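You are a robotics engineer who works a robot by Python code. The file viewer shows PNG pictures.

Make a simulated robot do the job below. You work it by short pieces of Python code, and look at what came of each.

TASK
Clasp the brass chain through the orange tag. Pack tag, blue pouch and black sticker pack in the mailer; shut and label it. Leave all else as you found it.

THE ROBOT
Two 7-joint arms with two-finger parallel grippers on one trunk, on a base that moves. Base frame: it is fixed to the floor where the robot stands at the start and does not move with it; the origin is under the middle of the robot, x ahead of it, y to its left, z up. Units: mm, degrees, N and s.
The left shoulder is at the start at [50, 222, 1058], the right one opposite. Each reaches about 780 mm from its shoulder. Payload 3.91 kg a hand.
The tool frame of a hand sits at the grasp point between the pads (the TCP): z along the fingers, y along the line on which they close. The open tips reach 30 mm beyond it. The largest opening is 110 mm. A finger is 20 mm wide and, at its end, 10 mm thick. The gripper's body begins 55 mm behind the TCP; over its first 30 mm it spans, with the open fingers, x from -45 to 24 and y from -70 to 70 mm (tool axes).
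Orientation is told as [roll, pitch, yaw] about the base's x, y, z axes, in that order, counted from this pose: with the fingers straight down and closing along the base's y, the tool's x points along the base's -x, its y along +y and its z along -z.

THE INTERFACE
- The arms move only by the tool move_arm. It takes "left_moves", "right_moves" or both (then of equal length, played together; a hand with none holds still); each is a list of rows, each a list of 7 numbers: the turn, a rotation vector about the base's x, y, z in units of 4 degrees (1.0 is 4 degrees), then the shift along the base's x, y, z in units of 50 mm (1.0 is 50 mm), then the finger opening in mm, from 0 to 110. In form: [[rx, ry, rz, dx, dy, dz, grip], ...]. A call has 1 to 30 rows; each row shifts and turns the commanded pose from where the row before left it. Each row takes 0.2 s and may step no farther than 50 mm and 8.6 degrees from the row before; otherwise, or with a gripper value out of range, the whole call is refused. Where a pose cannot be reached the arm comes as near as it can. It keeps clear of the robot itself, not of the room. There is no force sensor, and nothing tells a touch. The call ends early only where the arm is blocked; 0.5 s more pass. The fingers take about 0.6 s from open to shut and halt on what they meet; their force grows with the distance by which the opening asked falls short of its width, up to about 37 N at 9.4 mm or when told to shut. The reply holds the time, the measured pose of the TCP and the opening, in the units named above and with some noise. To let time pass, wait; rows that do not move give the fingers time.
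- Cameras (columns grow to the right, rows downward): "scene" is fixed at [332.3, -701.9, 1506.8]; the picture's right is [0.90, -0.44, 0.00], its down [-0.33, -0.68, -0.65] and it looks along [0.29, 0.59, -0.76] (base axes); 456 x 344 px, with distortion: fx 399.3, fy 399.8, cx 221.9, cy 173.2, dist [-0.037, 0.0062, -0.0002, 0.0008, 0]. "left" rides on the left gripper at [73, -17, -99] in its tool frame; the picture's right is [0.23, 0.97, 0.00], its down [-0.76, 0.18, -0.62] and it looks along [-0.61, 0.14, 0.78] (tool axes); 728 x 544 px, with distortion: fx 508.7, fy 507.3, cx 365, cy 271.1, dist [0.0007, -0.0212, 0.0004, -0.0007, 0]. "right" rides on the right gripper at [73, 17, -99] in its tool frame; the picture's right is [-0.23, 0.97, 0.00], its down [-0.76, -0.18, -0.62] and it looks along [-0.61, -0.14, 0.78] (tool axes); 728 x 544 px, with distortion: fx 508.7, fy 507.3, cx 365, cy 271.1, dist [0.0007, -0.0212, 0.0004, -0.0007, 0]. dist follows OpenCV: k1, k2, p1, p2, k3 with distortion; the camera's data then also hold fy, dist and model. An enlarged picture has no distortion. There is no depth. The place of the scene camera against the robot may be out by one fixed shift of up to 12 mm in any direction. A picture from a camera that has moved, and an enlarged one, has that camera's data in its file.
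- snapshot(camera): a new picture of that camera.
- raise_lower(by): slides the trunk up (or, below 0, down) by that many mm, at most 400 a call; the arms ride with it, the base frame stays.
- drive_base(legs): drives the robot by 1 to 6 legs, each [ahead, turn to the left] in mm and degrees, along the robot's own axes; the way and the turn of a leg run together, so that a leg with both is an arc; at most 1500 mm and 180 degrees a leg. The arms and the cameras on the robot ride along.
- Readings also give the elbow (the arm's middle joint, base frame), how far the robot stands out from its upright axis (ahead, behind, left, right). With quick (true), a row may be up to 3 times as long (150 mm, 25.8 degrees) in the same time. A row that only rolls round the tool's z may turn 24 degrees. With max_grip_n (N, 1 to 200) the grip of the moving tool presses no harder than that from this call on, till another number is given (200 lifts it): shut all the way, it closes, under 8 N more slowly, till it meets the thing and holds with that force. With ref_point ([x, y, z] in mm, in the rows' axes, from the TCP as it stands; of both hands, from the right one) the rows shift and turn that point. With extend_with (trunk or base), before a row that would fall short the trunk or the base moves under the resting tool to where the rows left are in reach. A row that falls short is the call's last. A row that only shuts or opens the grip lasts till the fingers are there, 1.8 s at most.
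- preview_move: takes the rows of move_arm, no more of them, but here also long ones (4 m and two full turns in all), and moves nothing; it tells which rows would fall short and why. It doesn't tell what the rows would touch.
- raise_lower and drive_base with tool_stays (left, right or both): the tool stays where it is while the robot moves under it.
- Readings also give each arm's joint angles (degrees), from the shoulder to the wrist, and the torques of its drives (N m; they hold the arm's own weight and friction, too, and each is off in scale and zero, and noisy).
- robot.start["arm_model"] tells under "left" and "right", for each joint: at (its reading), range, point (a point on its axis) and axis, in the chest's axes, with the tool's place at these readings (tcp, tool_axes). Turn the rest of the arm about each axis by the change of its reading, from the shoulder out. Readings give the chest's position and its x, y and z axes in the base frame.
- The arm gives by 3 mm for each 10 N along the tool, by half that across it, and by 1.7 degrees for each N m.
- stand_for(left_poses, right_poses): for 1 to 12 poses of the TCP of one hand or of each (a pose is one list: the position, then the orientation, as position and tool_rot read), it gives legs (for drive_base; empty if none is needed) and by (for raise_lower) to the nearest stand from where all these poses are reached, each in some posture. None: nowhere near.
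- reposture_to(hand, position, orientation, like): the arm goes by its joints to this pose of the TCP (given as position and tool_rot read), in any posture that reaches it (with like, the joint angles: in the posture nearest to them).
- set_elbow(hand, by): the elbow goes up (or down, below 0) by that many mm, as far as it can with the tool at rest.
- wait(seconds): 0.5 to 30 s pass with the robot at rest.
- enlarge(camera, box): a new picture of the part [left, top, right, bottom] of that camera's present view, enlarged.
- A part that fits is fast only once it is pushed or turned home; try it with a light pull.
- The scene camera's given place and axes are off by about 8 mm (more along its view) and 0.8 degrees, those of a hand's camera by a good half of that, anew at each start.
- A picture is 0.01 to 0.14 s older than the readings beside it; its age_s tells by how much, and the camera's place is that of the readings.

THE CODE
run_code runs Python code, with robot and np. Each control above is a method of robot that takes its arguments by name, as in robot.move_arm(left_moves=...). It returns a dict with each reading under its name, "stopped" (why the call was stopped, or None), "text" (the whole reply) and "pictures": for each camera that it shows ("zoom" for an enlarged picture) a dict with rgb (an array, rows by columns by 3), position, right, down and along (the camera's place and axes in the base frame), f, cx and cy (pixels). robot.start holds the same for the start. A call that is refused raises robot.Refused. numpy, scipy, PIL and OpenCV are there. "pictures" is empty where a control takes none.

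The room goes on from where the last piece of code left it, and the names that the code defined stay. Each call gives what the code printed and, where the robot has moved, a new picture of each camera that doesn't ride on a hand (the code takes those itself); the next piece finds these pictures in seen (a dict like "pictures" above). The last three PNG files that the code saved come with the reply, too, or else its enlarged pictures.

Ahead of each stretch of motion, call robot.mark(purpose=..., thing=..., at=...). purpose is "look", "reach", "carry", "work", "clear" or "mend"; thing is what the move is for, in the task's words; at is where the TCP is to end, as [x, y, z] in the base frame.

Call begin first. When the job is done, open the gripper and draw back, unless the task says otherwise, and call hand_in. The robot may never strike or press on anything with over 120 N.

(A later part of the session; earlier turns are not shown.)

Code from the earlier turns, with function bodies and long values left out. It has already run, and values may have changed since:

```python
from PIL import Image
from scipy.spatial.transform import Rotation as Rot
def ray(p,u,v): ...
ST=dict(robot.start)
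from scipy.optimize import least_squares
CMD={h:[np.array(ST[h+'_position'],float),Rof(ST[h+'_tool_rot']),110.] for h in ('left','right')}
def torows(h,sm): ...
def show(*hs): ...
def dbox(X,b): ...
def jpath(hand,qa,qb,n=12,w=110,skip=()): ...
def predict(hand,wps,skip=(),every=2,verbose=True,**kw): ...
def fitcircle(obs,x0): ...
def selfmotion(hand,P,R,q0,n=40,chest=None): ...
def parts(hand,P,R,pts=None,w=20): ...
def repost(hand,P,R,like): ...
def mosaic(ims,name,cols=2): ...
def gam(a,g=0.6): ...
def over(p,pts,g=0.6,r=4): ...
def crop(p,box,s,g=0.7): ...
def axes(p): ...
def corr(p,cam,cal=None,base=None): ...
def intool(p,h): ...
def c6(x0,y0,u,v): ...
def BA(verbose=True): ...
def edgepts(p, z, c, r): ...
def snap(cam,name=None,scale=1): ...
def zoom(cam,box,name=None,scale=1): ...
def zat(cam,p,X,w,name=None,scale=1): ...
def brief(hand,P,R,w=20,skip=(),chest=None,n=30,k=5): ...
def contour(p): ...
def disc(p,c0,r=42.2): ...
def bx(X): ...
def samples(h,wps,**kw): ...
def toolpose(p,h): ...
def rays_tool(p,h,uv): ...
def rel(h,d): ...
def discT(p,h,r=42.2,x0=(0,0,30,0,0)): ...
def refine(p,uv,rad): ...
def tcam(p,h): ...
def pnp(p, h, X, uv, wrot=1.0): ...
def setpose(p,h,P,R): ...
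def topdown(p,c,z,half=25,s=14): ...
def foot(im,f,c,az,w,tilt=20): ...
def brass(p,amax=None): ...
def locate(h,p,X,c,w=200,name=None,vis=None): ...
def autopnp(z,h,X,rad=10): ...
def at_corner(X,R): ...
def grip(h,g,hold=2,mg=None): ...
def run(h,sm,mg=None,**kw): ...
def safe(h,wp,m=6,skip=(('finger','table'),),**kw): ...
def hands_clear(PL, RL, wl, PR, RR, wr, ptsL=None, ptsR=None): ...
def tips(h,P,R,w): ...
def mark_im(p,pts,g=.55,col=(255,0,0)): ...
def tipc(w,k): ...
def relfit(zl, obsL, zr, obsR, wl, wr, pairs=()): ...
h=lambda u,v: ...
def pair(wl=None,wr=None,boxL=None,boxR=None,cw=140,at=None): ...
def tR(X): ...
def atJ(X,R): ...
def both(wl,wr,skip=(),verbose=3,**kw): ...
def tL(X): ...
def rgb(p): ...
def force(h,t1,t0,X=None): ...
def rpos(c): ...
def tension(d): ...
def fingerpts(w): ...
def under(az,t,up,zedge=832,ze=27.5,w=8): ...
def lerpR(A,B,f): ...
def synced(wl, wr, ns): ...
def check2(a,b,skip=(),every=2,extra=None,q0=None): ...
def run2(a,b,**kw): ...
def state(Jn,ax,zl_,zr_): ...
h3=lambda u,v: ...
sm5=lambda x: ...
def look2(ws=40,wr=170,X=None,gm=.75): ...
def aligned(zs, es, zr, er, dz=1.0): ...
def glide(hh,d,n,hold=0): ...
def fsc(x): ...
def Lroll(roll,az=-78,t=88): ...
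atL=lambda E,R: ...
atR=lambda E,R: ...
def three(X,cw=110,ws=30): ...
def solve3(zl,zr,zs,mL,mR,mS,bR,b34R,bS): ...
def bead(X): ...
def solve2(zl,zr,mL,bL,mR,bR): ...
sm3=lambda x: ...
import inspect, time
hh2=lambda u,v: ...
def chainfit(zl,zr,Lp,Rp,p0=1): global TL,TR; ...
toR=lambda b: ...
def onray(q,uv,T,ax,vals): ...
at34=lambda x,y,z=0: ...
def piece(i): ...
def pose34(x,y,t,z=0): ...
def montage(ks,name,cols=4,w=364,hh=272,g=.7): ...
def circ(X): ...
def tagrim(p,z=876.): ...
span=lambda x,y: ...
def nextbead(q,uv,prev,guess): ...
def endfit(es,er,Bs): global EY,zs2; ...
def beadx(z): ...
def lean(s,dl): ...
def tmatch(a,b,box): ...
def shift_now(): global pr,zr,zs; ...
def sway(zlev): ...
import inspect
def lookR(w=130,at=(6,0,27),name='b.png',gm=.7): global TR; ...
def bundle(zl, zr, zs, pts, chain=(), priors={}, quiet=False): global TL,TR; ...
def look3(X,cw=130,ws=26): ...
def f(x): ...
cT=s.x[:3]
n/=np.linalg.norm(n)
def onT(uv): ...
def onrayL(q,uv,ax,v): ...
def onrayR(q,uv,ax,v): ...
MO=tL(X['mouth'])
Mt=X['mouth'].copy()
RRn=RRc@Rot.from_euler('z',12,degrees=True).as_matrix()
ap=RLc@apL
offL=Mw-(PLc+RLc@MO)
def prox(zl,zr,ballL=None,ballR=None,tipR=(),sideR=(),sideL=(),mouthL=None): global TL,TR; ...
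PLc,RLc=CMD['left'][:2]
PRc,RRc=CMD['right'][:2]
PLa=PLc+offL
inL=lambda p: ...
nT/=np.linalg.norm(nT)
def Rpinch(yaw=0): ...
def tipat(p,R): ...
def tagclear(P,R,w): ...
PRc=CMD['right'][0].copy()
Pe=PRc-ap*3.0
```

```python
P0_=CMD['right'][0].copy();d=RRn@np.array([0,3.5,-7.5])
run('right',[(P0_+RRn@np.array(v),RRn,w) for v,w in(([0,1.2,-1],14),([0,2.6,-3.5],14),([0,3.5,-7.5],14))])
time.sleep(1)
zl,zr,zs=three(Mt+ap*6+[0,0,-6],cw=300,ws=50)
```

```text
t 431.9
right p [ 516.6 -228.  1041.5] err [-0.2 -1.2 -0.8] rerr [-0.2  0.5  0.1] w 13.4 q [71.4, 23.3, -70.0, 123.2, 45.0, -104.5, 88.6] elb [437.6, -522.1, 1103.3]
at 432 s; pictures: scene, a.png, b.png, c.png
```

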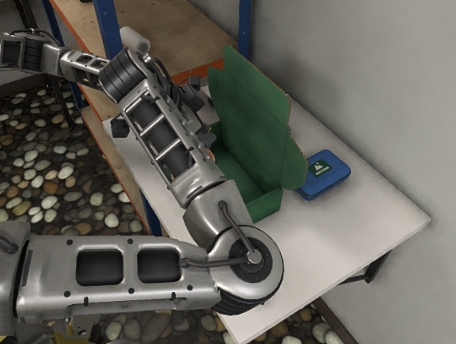

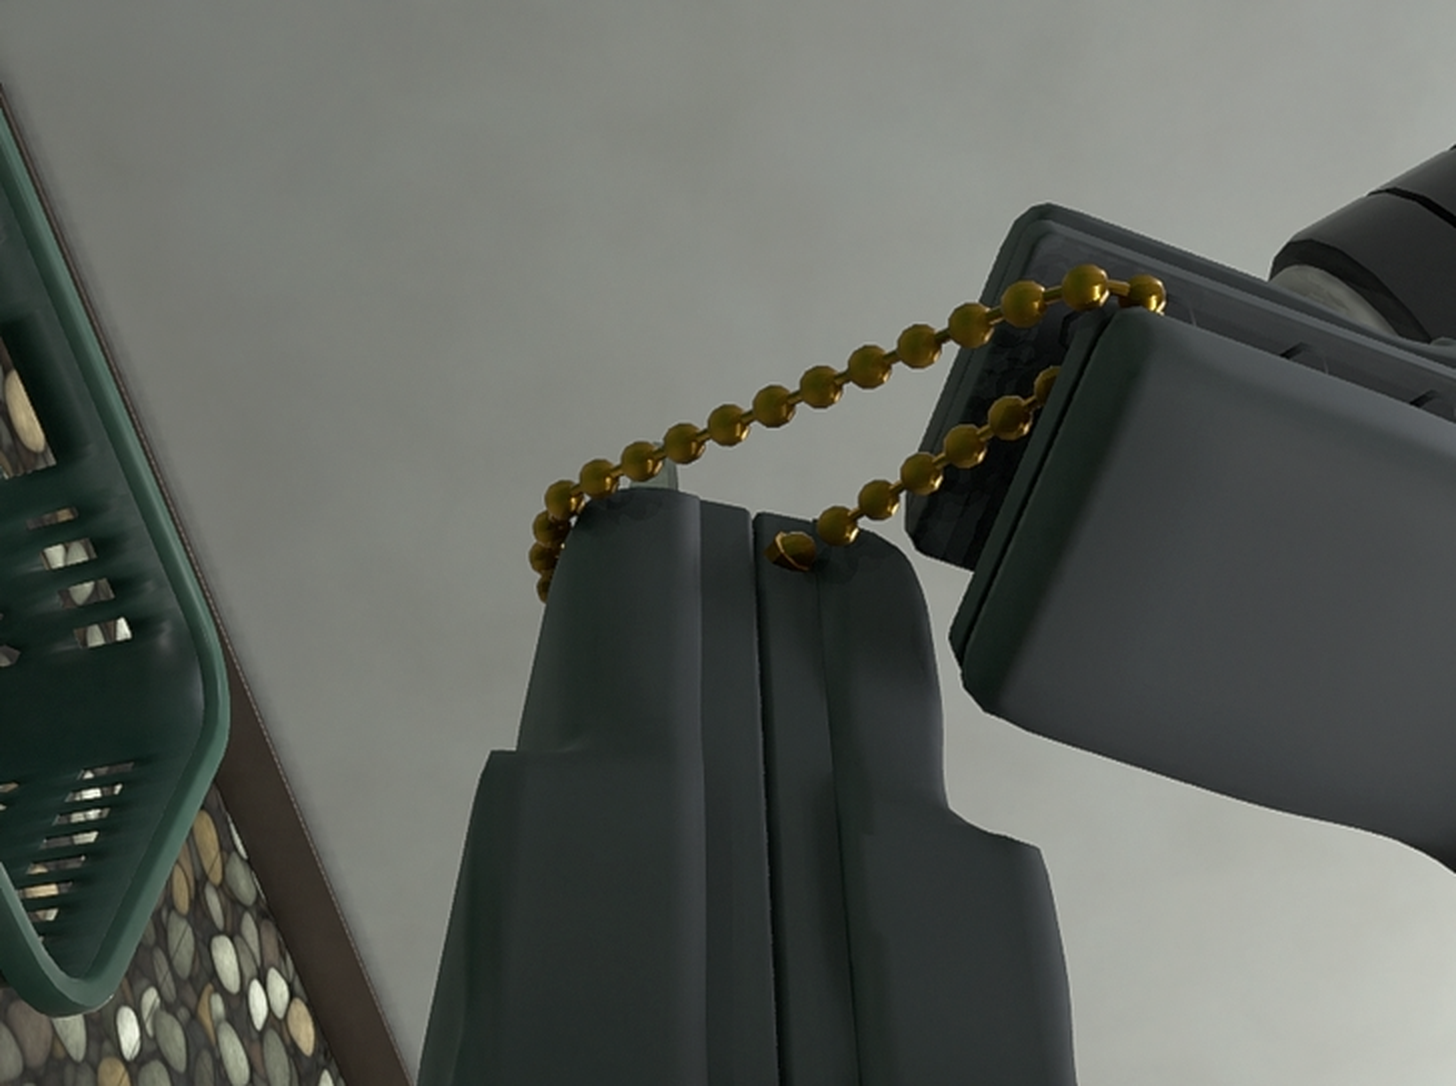

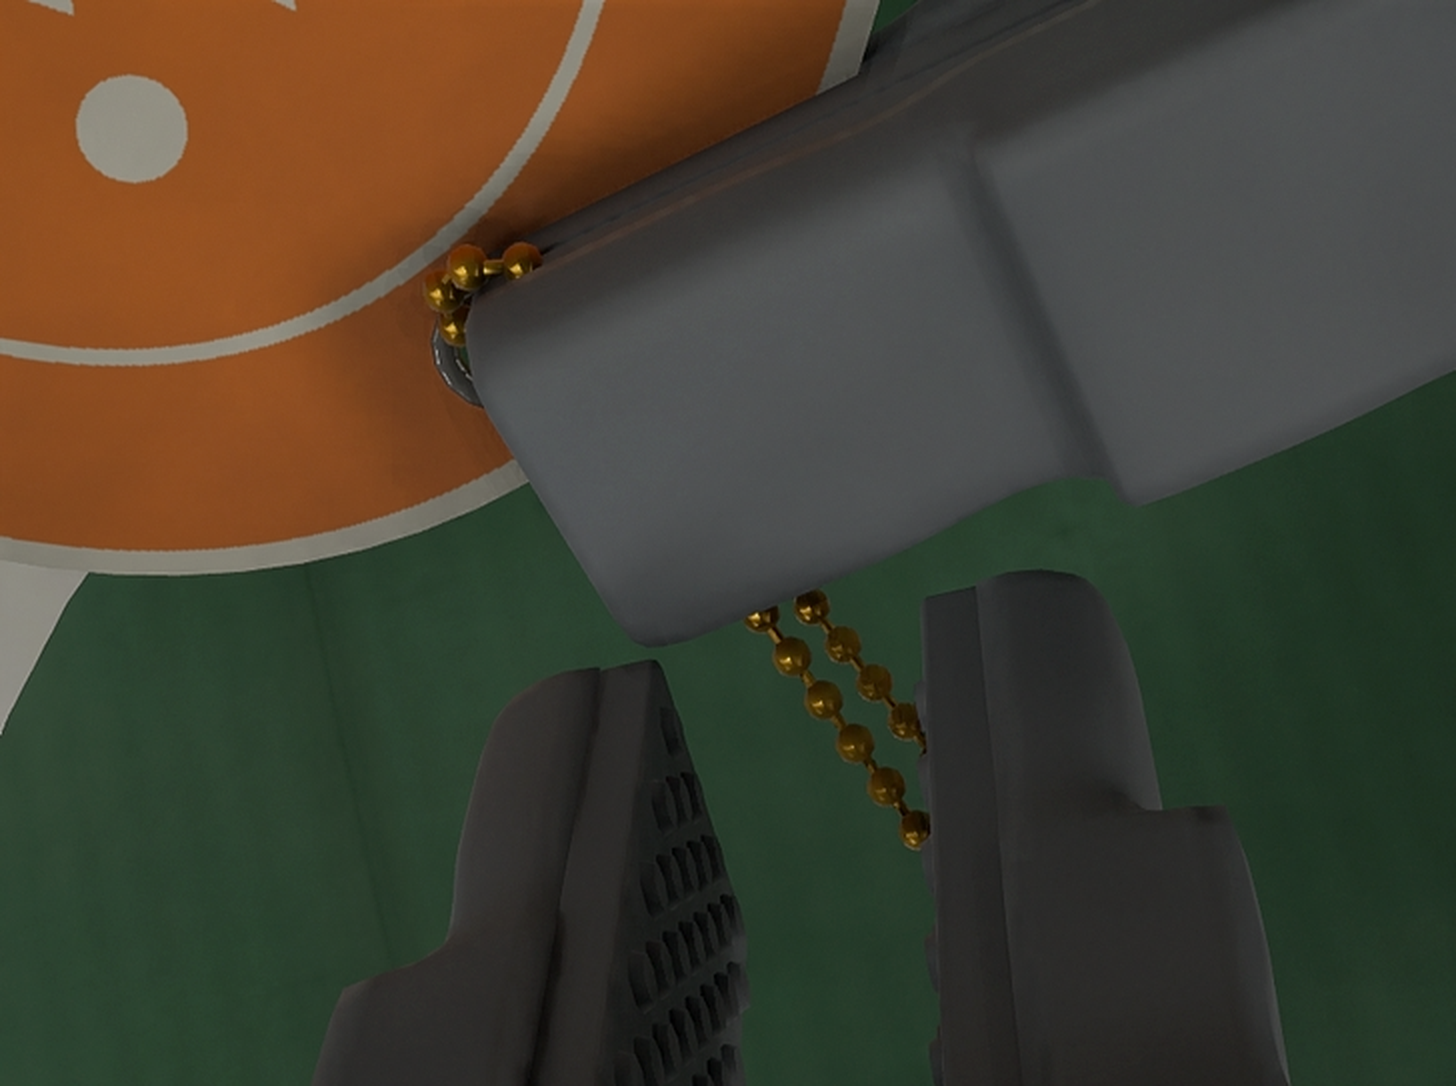

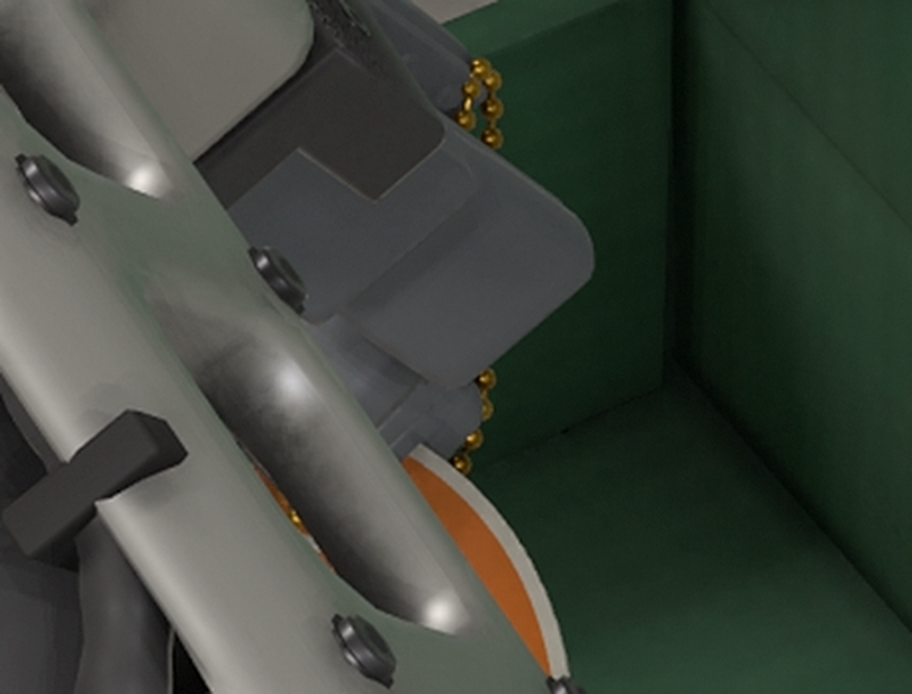

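```python
P0_,R0_,_=CMD['right'];Hk=np.array([-10.5,8.5,29.]);Hw=P0_+R0_@Hk
sm=[]
for a_,s_ in((3,(0.5,-.8,1.5)),(10,(1.5,-1.5,2.5)),(18,(2.7,-2,3)),(26,(4,-2.2,3.2)),(32,(5,-2.2,3.2)),(35,(5.5,-2.2,3.2))):
    Rn=R0_@Rot.from_euler('y',a_,degrees=True).as_matrix();sm.append((Hw+R0_@np.array(s_)-Rn@Hk,Rn,14))
print(hands_clear(PLa,RLc,0,P0_,R0_,14))
check2([(PLa,RLc,0)]*len(sm),sm,skip=('tag',),every=1,extra=lambda x,y:round(float(np.linalg.norm(y[0]+y[1]@Hk-inL(MO))),1))
print(np.linalg.norm(Hw-inL(MO)),robot.preview_move(right_moves=torows('right',sm))['text'])
```

```text
[(1.9, 'ltipA', 'rtipB'), (1.9, 'rtipB', 'ltipA'), (3.1, 'lfing', 'rtipA')]
0 [ 44.  41. -67. 103. 145. -27. 152.] [  71.   23.  -69.  122.   48. -104.   88.] (30, 'cam', 'lid') (106, 'finger', 'lid') (1.2, 'ltipA', 'rtipB') miss 0.0 28.9
1 [ 44.  41. -67. 103. 145. -27. 152.] [  72.   23.  -66.  117.   55. -105.   85.] (30, 'cam', 'lid') (106, 'finger', 'lid') (1.7, 'ltipA', 'rtipB') miss 0.0 27.5
2 [ 44.  41. -67. 103. 145. -27. 152.] [  72.   22.  -63.  112.   63. -106.   81.] (30, 'cam', 'lid') (98, 'body', 'lid') (1.9, 'rtipA', 'lfing') miss 0.0 26.1
3 [ 44.  41. -67. 103. 145. -27. 152.] [  72.   20.  -61.  105.   70. -107.   78.] (30, 'cam', 'lid') (87, 'body', 'lid') (1.3, 'rtipA', 'lfing') miss 0.0 24.9
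4 [ 44.  41. -67. 103. 145. -27. 152.] [  73.   19.  -59.  100.   75. -109.   75.] (30, 'cam', 'lid') (76, 'body', 'lid') (1.0, 'lfing', 'rtipA') miss 0.0 24.1
5 [ 44.  41. -67. 103. 145. -27. 152.] [  73.   18.  -59.   97.   77. -110.   74.] (30, 'cam', 'lid') (70, 'body', 'lid') (0.7, 'lfing', 'rtipA') miss 0.0 23.7
30.18911084583398 every row is in reach
at 432 s; pictures: scene
```

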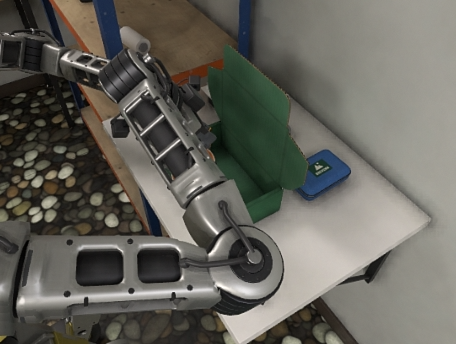

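```python
sm=[]
for a_,s_ in((4,(0.2,-1.2,1.3)),(11,(1.0,-2,2.2)),(19,(2.2,-2.8,2.5)),(27,(3.4,-3.2,2.5)),(33,(4.2,-3.4,2.4)),(36,(4.6,-3.5,2.3))):
    Rn=R0_@Rot.from_euler('y',a_,degrees=True).as_matrix();sm.append((Hw+R0_@np.array(s_)-Rn@Hk,Rn,14))
print([hands_clear(PLa,RLc,0,*x)[0][0] for x in sm])
robot.mark(purpose='mend',thing='brass chain off the fingertip',at=list(map(float,sm[-1][0])))
run('right',sm)
time.sleep(1)
zl,zr,zs=three(Mt+ap*6+[0,0,-6],cw=300,ws=50)
```

```text
[1.7, 2.5, 2.4, 1.7, 1.6, 2.2]
t 433.9
right p [ 529.  -231.3 1049.2] err [-0.7 -0.6  0.4] rerr [0.3 0.  0.1] w 13.7 q [80.7, 21.9, -68.1, 96.4, 85.8, -102.3, 74.5] elb [448.3, -515.1, 1143.6]
at 435 s; pictures: scene, a.png, b.png, c.png
```

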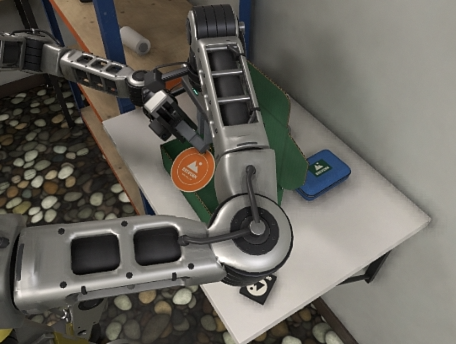

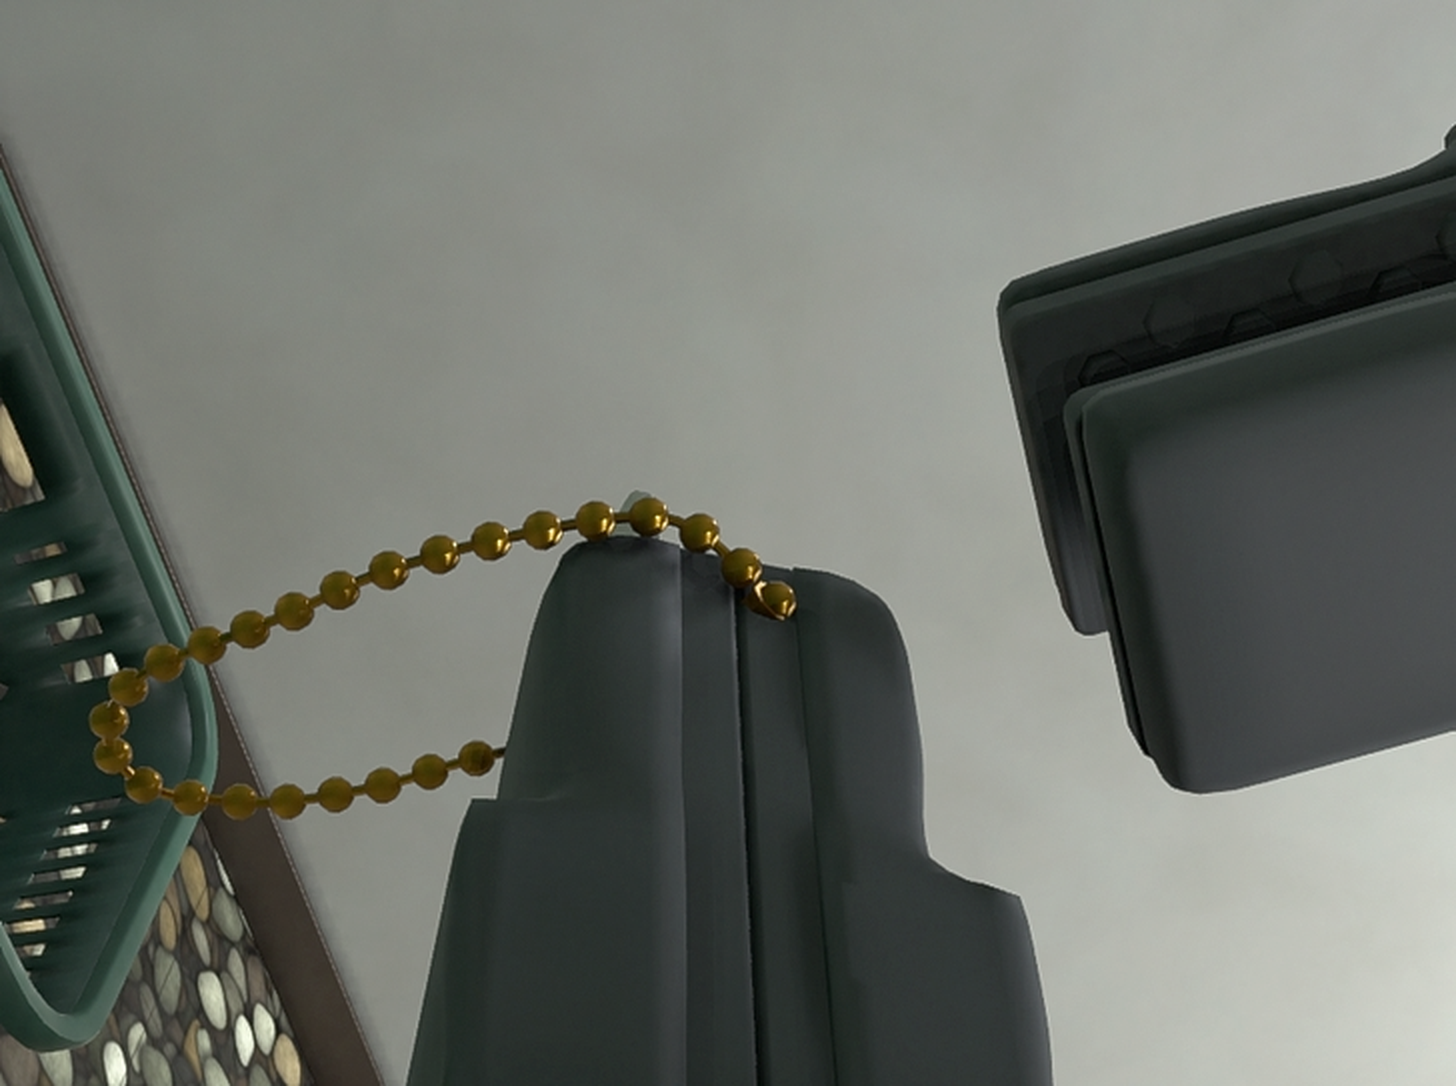

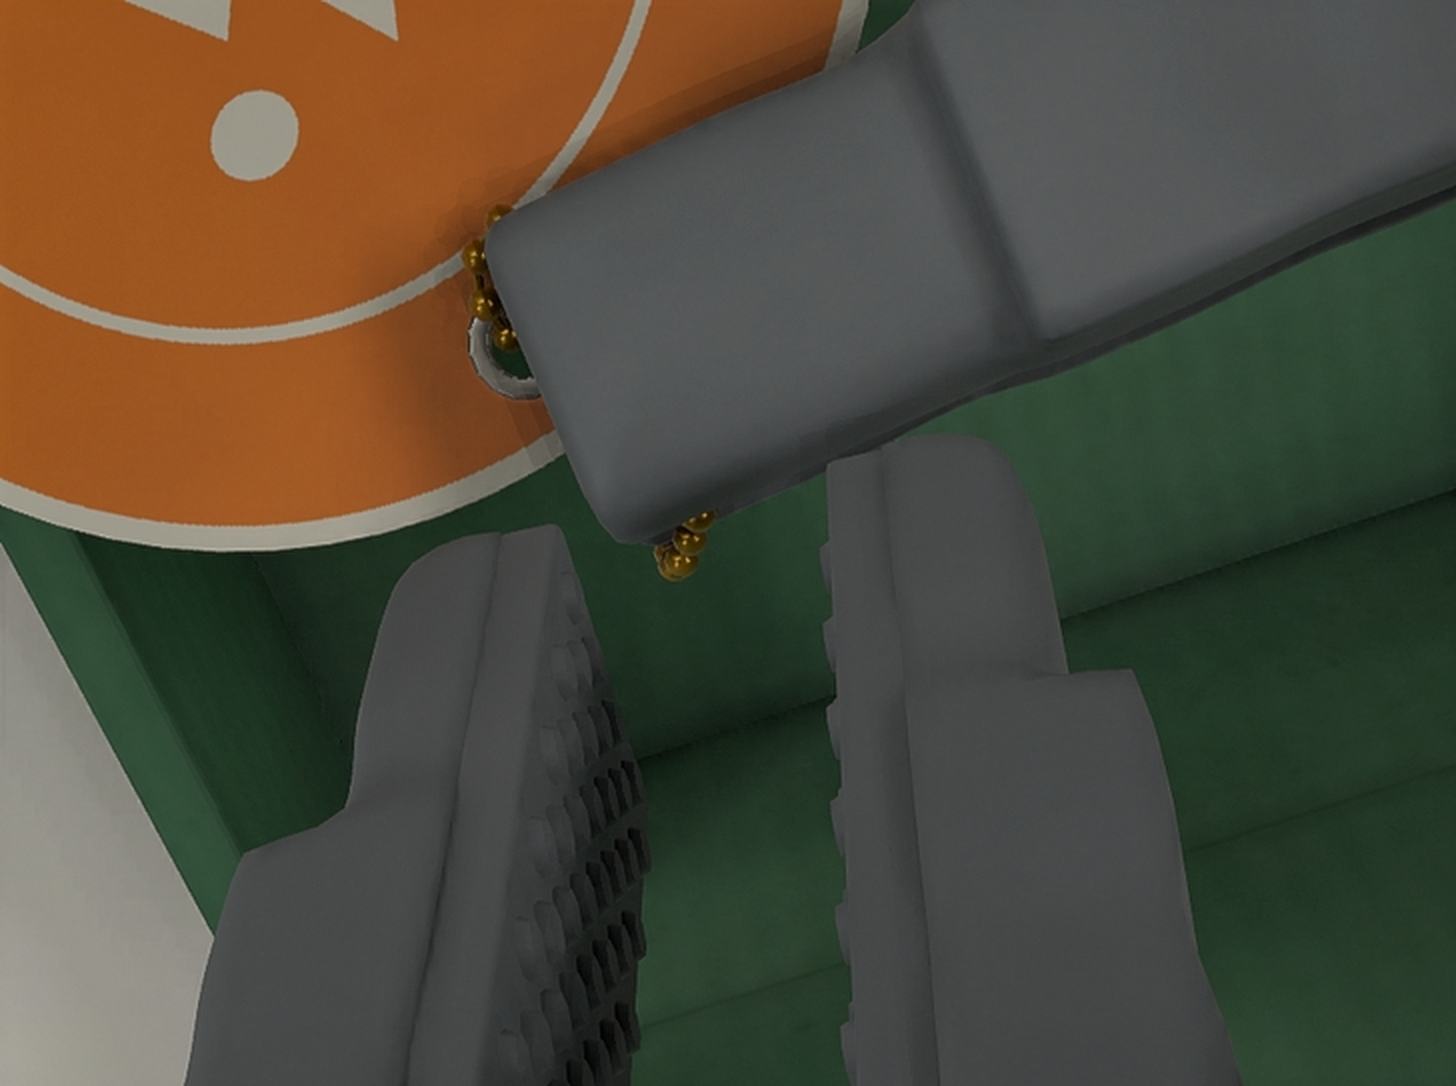

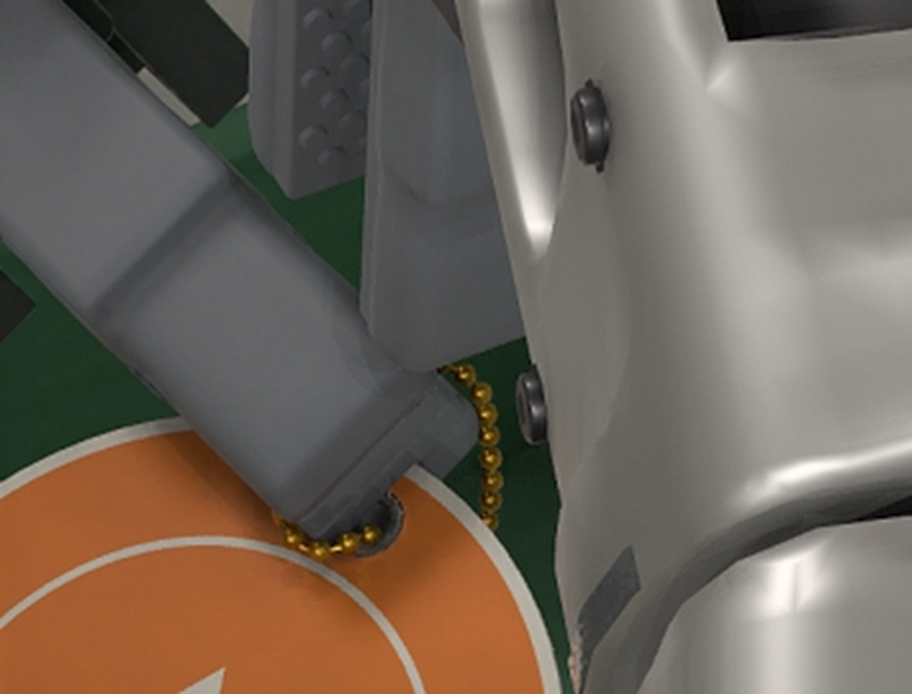

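```python
P0_,R0_,_=CMD['right']
for yaw in (0,-12):
    Rp=Rpinch(yaw);zL=Rp[:,2]@RLc
    Ra,Rb_,Rc=lerpR(R0_,Rp,.1),lerpR(R0_,Rp,.5),lerpR(R0_,Rp,.9)
    W=[(tipat([26,30,42],Ra),Ra,18),(tipat([2,40,82],Rb_),Rb_,26),(tipat(cT-zL*66+[6,10,0],Rc),Rc,30),(tipat(cT-zL*52,Rp),Rp,30)]
    sm=samples('right',W)
    print('yaw',yaw,len(sm),'tip now',(P0_+R0_[:,2]*30-PLa)@RLc)
    check2([(PLa,RLc,0)]*len(sm),sm,skip=('tag',),every=2,extra=lambda x,y:tagclear(*y))
    print(robot.preview_move(right_moves=torows('right',sm))['text'])
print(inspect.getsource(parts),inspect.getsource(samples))
```

```text
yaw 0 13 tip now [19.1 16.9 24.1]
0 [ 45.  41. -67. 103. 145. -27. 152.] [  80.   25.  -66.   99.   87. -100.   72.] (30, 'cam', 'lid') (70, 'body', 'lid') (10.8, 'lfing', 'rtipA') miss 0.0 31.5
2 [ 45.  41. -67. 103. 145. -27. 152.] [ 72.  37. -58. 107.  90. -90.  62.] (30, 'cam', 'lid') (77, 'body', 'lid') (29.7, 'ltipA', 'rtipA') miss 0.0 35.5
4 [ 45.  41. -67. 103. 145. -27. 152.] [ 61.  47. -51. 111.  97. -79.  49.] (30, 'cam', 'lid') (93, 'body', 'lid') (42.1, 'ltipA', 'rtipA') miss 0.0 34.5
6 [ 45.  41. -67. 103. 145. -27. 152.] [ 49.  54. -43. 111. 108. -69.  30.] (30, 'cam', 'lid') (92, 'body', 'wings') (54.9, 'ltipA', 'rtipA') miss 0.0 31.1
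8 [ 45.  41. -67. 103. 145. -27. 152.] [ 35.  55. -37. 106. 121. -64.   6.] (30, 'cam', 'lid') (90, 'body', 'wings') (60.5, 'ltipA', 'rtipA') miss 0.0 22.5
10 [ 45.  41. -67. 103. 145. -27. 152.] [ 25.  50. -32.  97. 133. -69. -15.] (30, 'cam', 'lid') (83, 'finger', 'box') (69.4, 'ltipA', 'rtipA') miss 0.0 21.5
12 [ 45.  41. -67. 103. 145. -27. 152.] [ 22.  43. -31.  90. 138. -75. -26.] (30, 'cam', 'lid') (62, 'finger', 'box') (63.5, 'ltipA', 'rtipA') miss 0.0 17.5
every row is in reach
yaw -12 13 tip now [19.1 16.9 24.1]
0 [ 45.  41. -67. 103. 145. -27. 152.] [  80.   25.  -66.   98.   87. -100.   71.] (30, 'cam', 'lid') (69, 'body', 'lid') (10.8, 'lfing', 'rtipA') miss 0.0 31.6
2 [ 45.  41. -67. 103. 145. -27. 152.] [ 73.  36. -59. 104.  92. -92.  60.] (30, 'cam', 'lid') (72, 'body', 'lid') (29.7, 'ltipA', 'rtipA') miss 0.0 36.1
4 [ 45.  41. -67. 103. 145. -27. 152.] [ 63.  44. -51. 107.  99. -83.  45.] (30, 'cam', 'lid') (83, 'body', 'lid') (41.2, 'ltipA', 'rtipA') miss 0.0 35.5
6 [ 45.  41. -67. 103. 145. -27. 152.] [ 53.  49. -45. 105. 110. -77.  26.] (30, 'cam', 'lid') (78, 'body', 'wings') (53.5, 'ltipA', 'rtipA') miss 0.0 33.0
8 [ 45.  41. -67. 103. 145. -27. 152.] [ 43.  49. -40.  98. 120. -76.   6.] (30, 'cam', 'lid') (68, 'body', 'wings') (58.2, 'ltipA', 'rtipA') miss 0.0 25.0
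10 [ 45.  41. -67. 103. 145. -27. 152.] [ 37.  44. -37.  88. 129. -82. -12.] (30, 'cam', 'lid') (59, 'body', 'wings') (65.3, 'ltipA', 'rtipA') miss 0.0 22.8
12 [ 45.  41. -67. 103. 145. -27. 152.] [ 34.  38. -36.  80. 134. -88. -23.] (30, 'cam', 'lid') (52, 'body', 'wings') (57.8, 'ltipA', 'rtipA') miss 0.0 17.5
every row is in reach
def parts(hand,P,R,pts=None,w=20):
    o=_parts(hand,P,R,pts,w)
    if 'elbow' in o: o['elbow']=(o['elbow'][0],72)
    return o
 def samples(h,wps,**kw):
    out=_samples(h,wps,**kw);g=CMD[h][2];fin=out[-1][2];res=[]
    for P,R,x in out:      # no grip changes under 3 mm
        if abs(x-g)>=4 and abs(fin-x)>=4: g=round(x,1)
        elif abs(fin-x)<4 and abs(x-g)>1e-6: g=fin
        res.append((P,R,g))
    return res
at 435 s; pictures: scene
```

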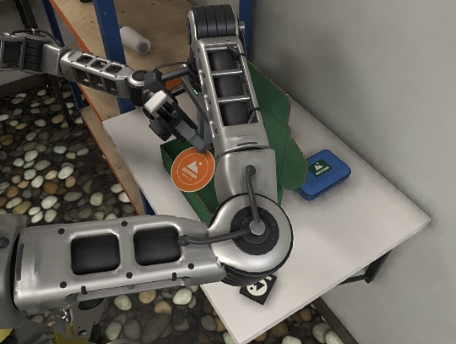

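```python
Rp=Rpinch(0);zL=Rp[:,2]@RLc
Ra,Rb_,Rc=lerpR(R0_,Rp,.1),lerpR(R0_,Rp,.5),lerpR(R0_,Rp,.9)
W=[(tipat([26,30,42],Ra),Ra,18),(tipat([2,40,82],Rb_),Rb_,26),(tipat(cT-zL*66+[6,10,0],Rc),Rc,30),(tipat(cT-zL*40,Rp),Rp,30)]
sm=samples('right',W,n=14);print([tagclear(*y) for y in sm])
robot.mark(purpose='mend',thing='orange tag',at=list(map(float,sm[-1][0])))
run('right',sm)
pr=snap('right','b.png',2);pl=snap('left','a.png',2);zs=zat('scene',snap('scene'),inL(cT),110,'c.png',2)
```

```text
[31.0, 35.6, 35.8, 34.9, 34.3, 35.3, 33.8, 28.9, 24.1, 21.8, 21.4, 19.9, 13.0, 15.0]
t 438.4
right p [ 504.1 -317.4  973.8] err [ 1.1 -0.1  1.8] rerr [ 0.3 -0.4 -0.2] w 29.7 q [22.0, 40.9, -30.3, 90.3, 136.2, -74.2, -25.6] elb [276.4, -622.6, 975.0]
at 438 s; pictures: scene, b.png, a.png, c.png
```

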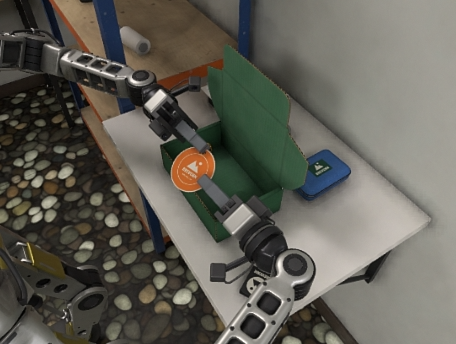

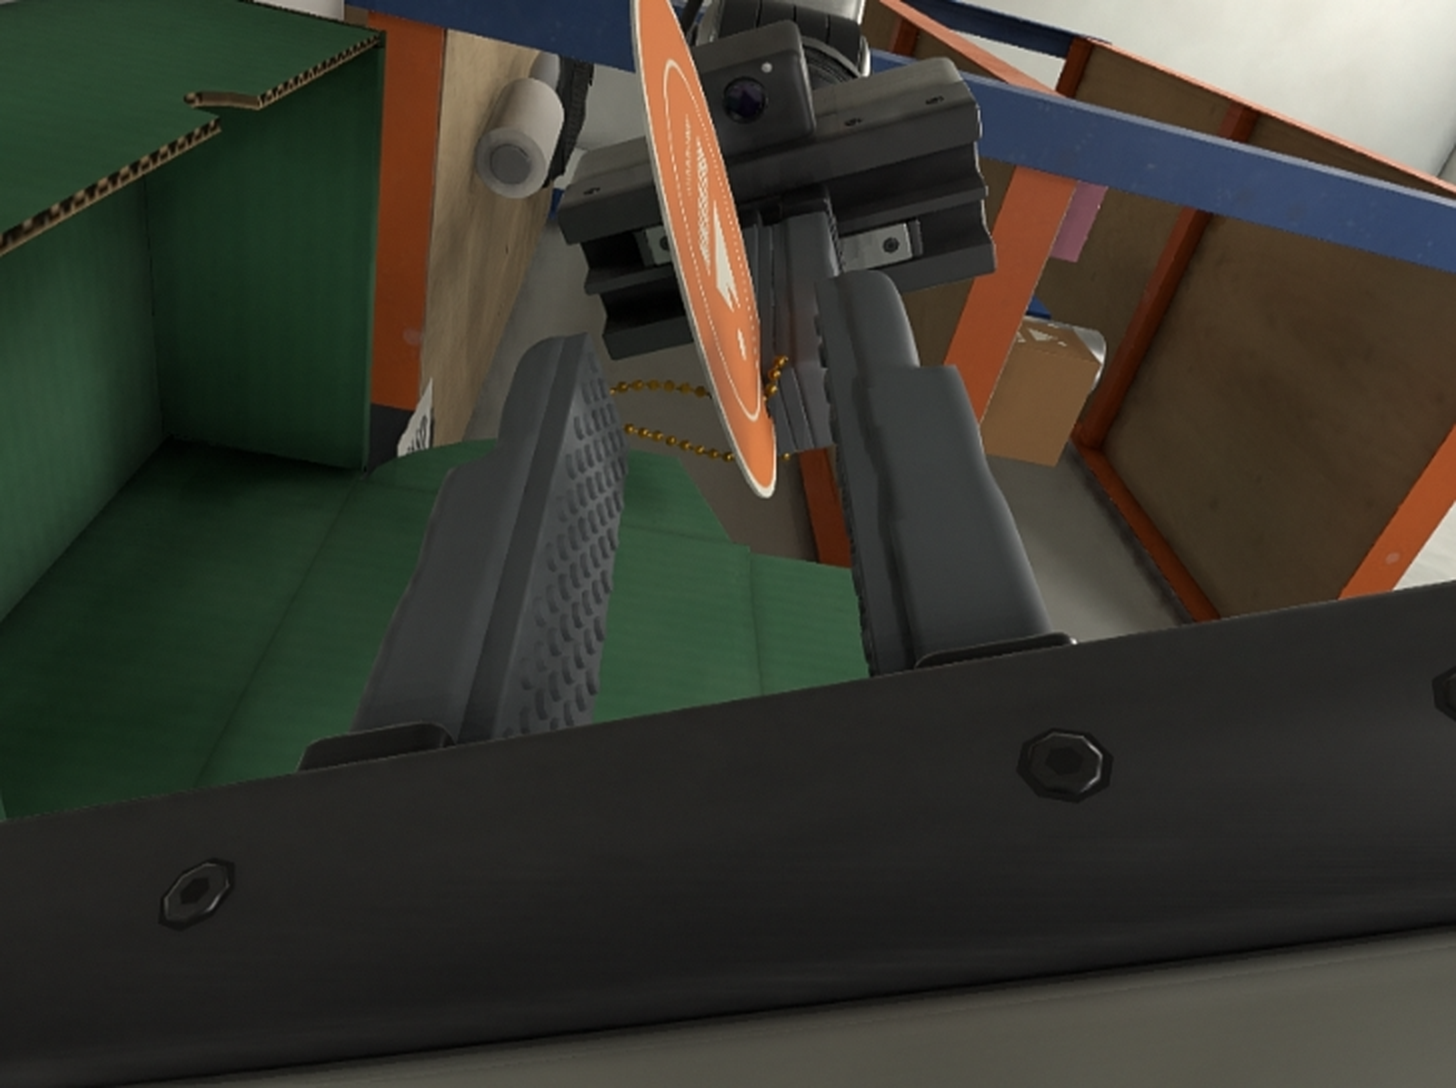

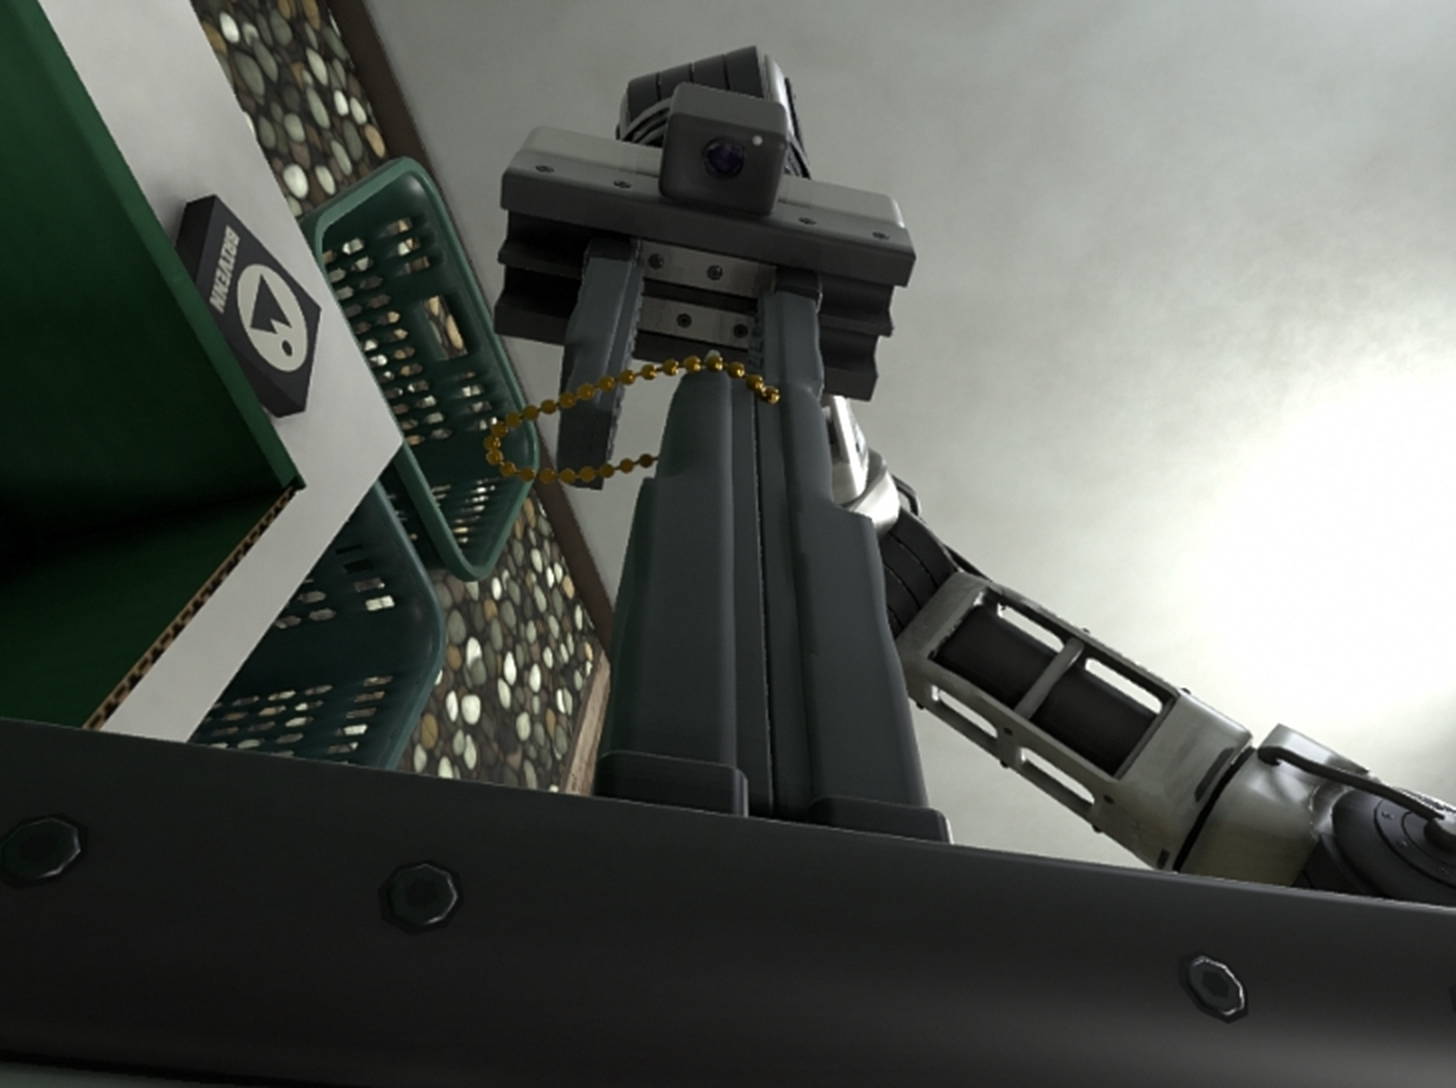

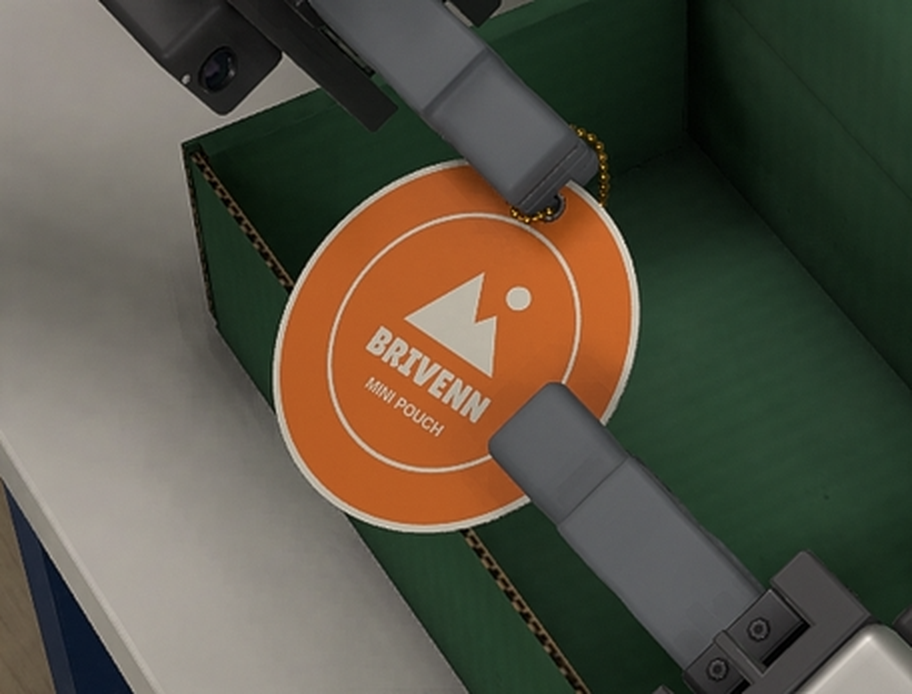

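```python
pr=snap('right');TR=toolpose(pr,'right')
zr=zat('right',pr,TR[0]+TR[1]@np.array([8,0,66.]),340)
Image.fromarray(zr['rgb']).resize((1456,1086),Image.LANCZOS).save('b.png');TR=toolpose(zr,'right')
```

```text
at 438 s; pictures: b.png
```

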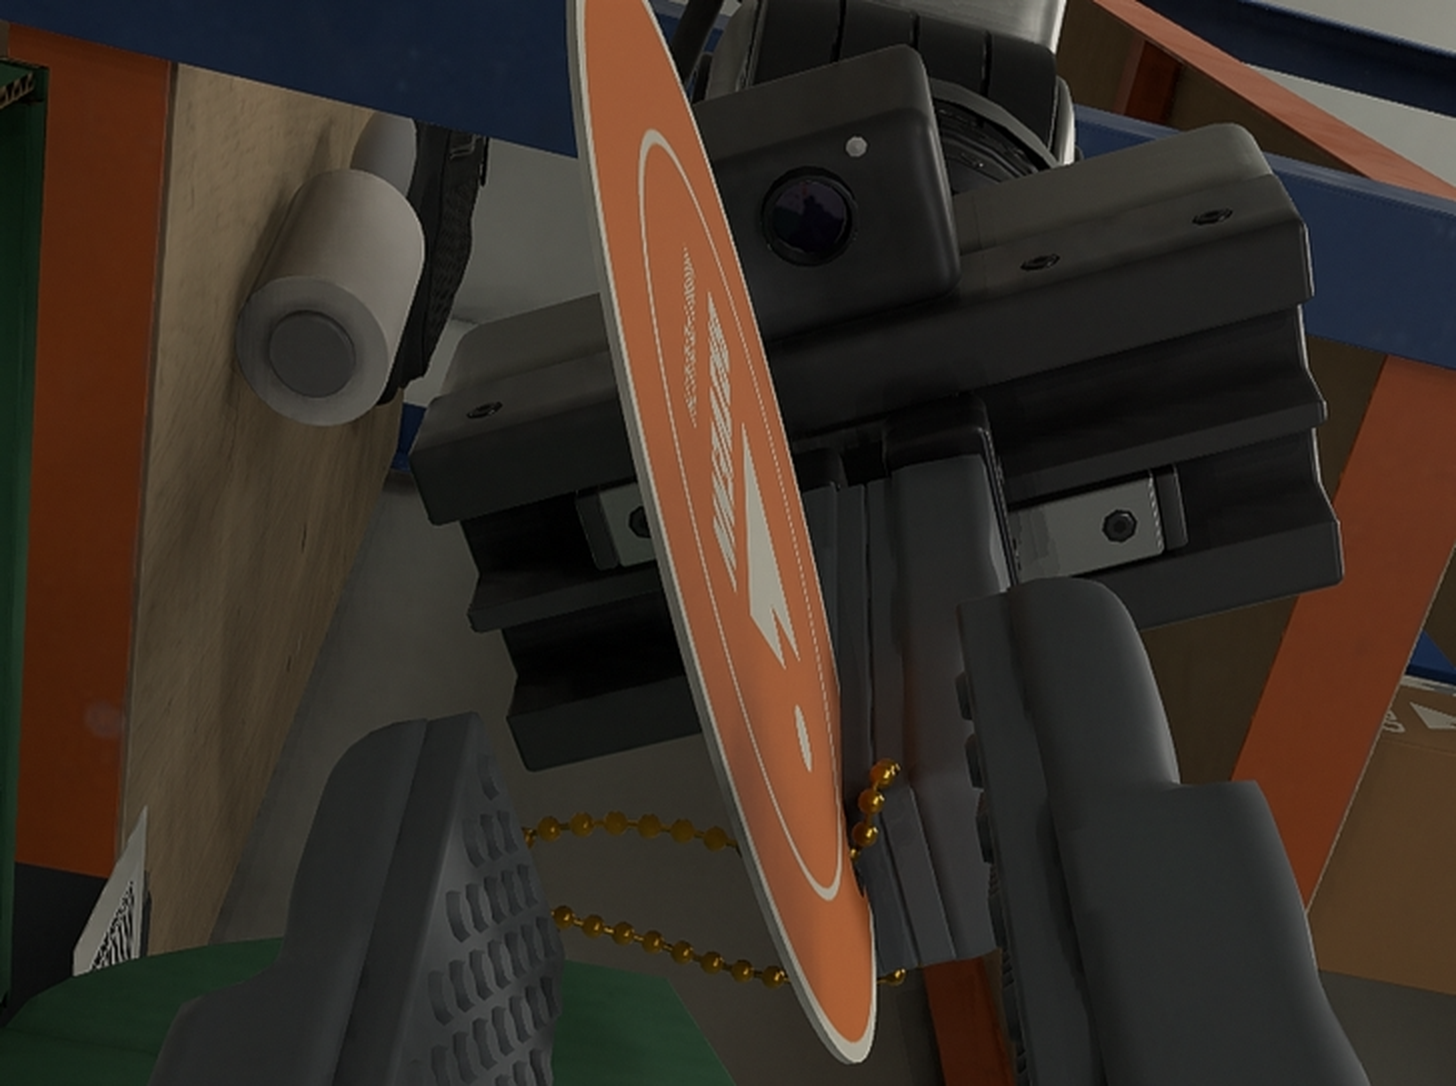

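```python
qr=setpose(zr,'right',*TR)
rim=[(576,30),(586,170),(613,320),(653,490),(701,665),(756,840),(814,1000),(857,1062),(655,2),(690,105),(735,250),(780,420),(822,600),(838,690),(875,990)]
rimS=[(430,162),(350,207),(290,290),(273,370),(290,455),(350,515),(430,532),(510,512),(625,395),(639,300),(620,235)]
def f(x):
    c=x[:3];nn=np.array([np.tan(x[3]),1,np.tan(x[4])]);nn/=np.linalg.norm(nn);a=np.cross(nn,[0,0,1.]);a/=np.linalg.norm(a);b=np.cross(a,nn)
    th=np.linspace(0,2*np.pi,1440);P=TR[0]+(c+44*(np.outer(np.cos(th),a)+np.outer(np.sin(th),b)))@TR[1].T;r=[]
    q=dict(zs);q['position']=np.array(zs['position'])+x[5:8]
    for cam,pts,s_ in((qr,rim,.15),(q,rimS,.4)):
        for uv in pts:
            o,d=ray(cam,*h(*uv));v=P-o;e=v-np.outer(v@d,d);i=np.argmin((e**2).sum(1));t=P[(i+1)%1440]-P[i-1];t-=d*(t@d);m=np.cross(t,d);m/=np.linalg.norm(m)+1e-9;r.append(e[i]@m/s_)
    return np.r_[r,x[5:8]/2.5]
s=least_squares(f,[0,0,70,0,0,0,0,0],diff_step=None,x_scale=[1,1,1,.02,.02,1,1,1])
with np.printoptions(precision=2,suppress=True): print(s.x[:3],np.degrees(s.x[3:5]),s.x[5:],s.fun)
cR=s.x[:3].copy();nR=np.array([np.tan(s.x[3]),1,np.tan(s.x[4])]);nR/=np.linalg.norm(nR)
```

```text
[ 3.55  0.61 67.1 ] [ 1.36 -0.67] [-0.06 -1.97 -4.85] [ 1.39 -1.69 -1.61 -0.45  0.89  1.94  0.51 -0.64 -1.02  0.37  0.23  0.26
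 -0.52  0.58  0.89 -1.18 -1.49 -0.45  0.96  0.17 -0.01 -0.09 -0.67 -2.03
  0.3   1.42 -0.02 -0.79 -1.94]
at 438 s; pictures: none, as the robot has not moved
```

```python
P0_,R0_,_=CMD['right']
ny=R0_@nR;z=R0_[:,2]-ny*(R0_[:,2]@ny);z/=np.linalg.norm(z);Rq=np.column_stack([np.cross(ny,z),ny,z])
Cw=P0_+R0_@(cR-[0,.5,0]);Pq=Cw-Rq@np.array([1,0,40.])
sm=[(P0_+(Pq-P0_)*f,lerpR(R0_,Rq,f),w) for f,w in((.2,30),(.55,24),(.87,16),(1,9),(1,9),(1,0),(1,0))]
TQ9=(ST['left_joint torques'],ST['right_joint torques'])
robot.mark(purpose='mend',thing='orange tag',at=list(map(float,Pq)))
run('right',sm);show('left')
print(force('left',ST['left_joint torques'],TQ9[0],inL(cT)))
zl,zr,zs=three(inL([-12,-4,32]),cw=330,ws=80)
```

```text
t 440.0
right p [ 495.4 -291.   971. ] err [-0.2  0.1  0.2] rerr [ 0.3 -0.   0.1] w 0.2 q [22.2, 38.8, -32.7, 92.2, 134.8, -70.8, -26.1] elb [279.8, -611.2, 972.5]
left p [ 514.7 -206.5  996. ] err [-0.1  1.  -1.2] rerr [ 0.1 -0.1  0.2] w 0.0 q [44.4, 41.2, -67.0, 103.6, 144.9, -26.3, 152.1] elb [281.5, 195.5, 1021.7]
[ 2.  -2.5 -0.8]
at 440 s; pictures: scene, a.png, b.png, c.png
```

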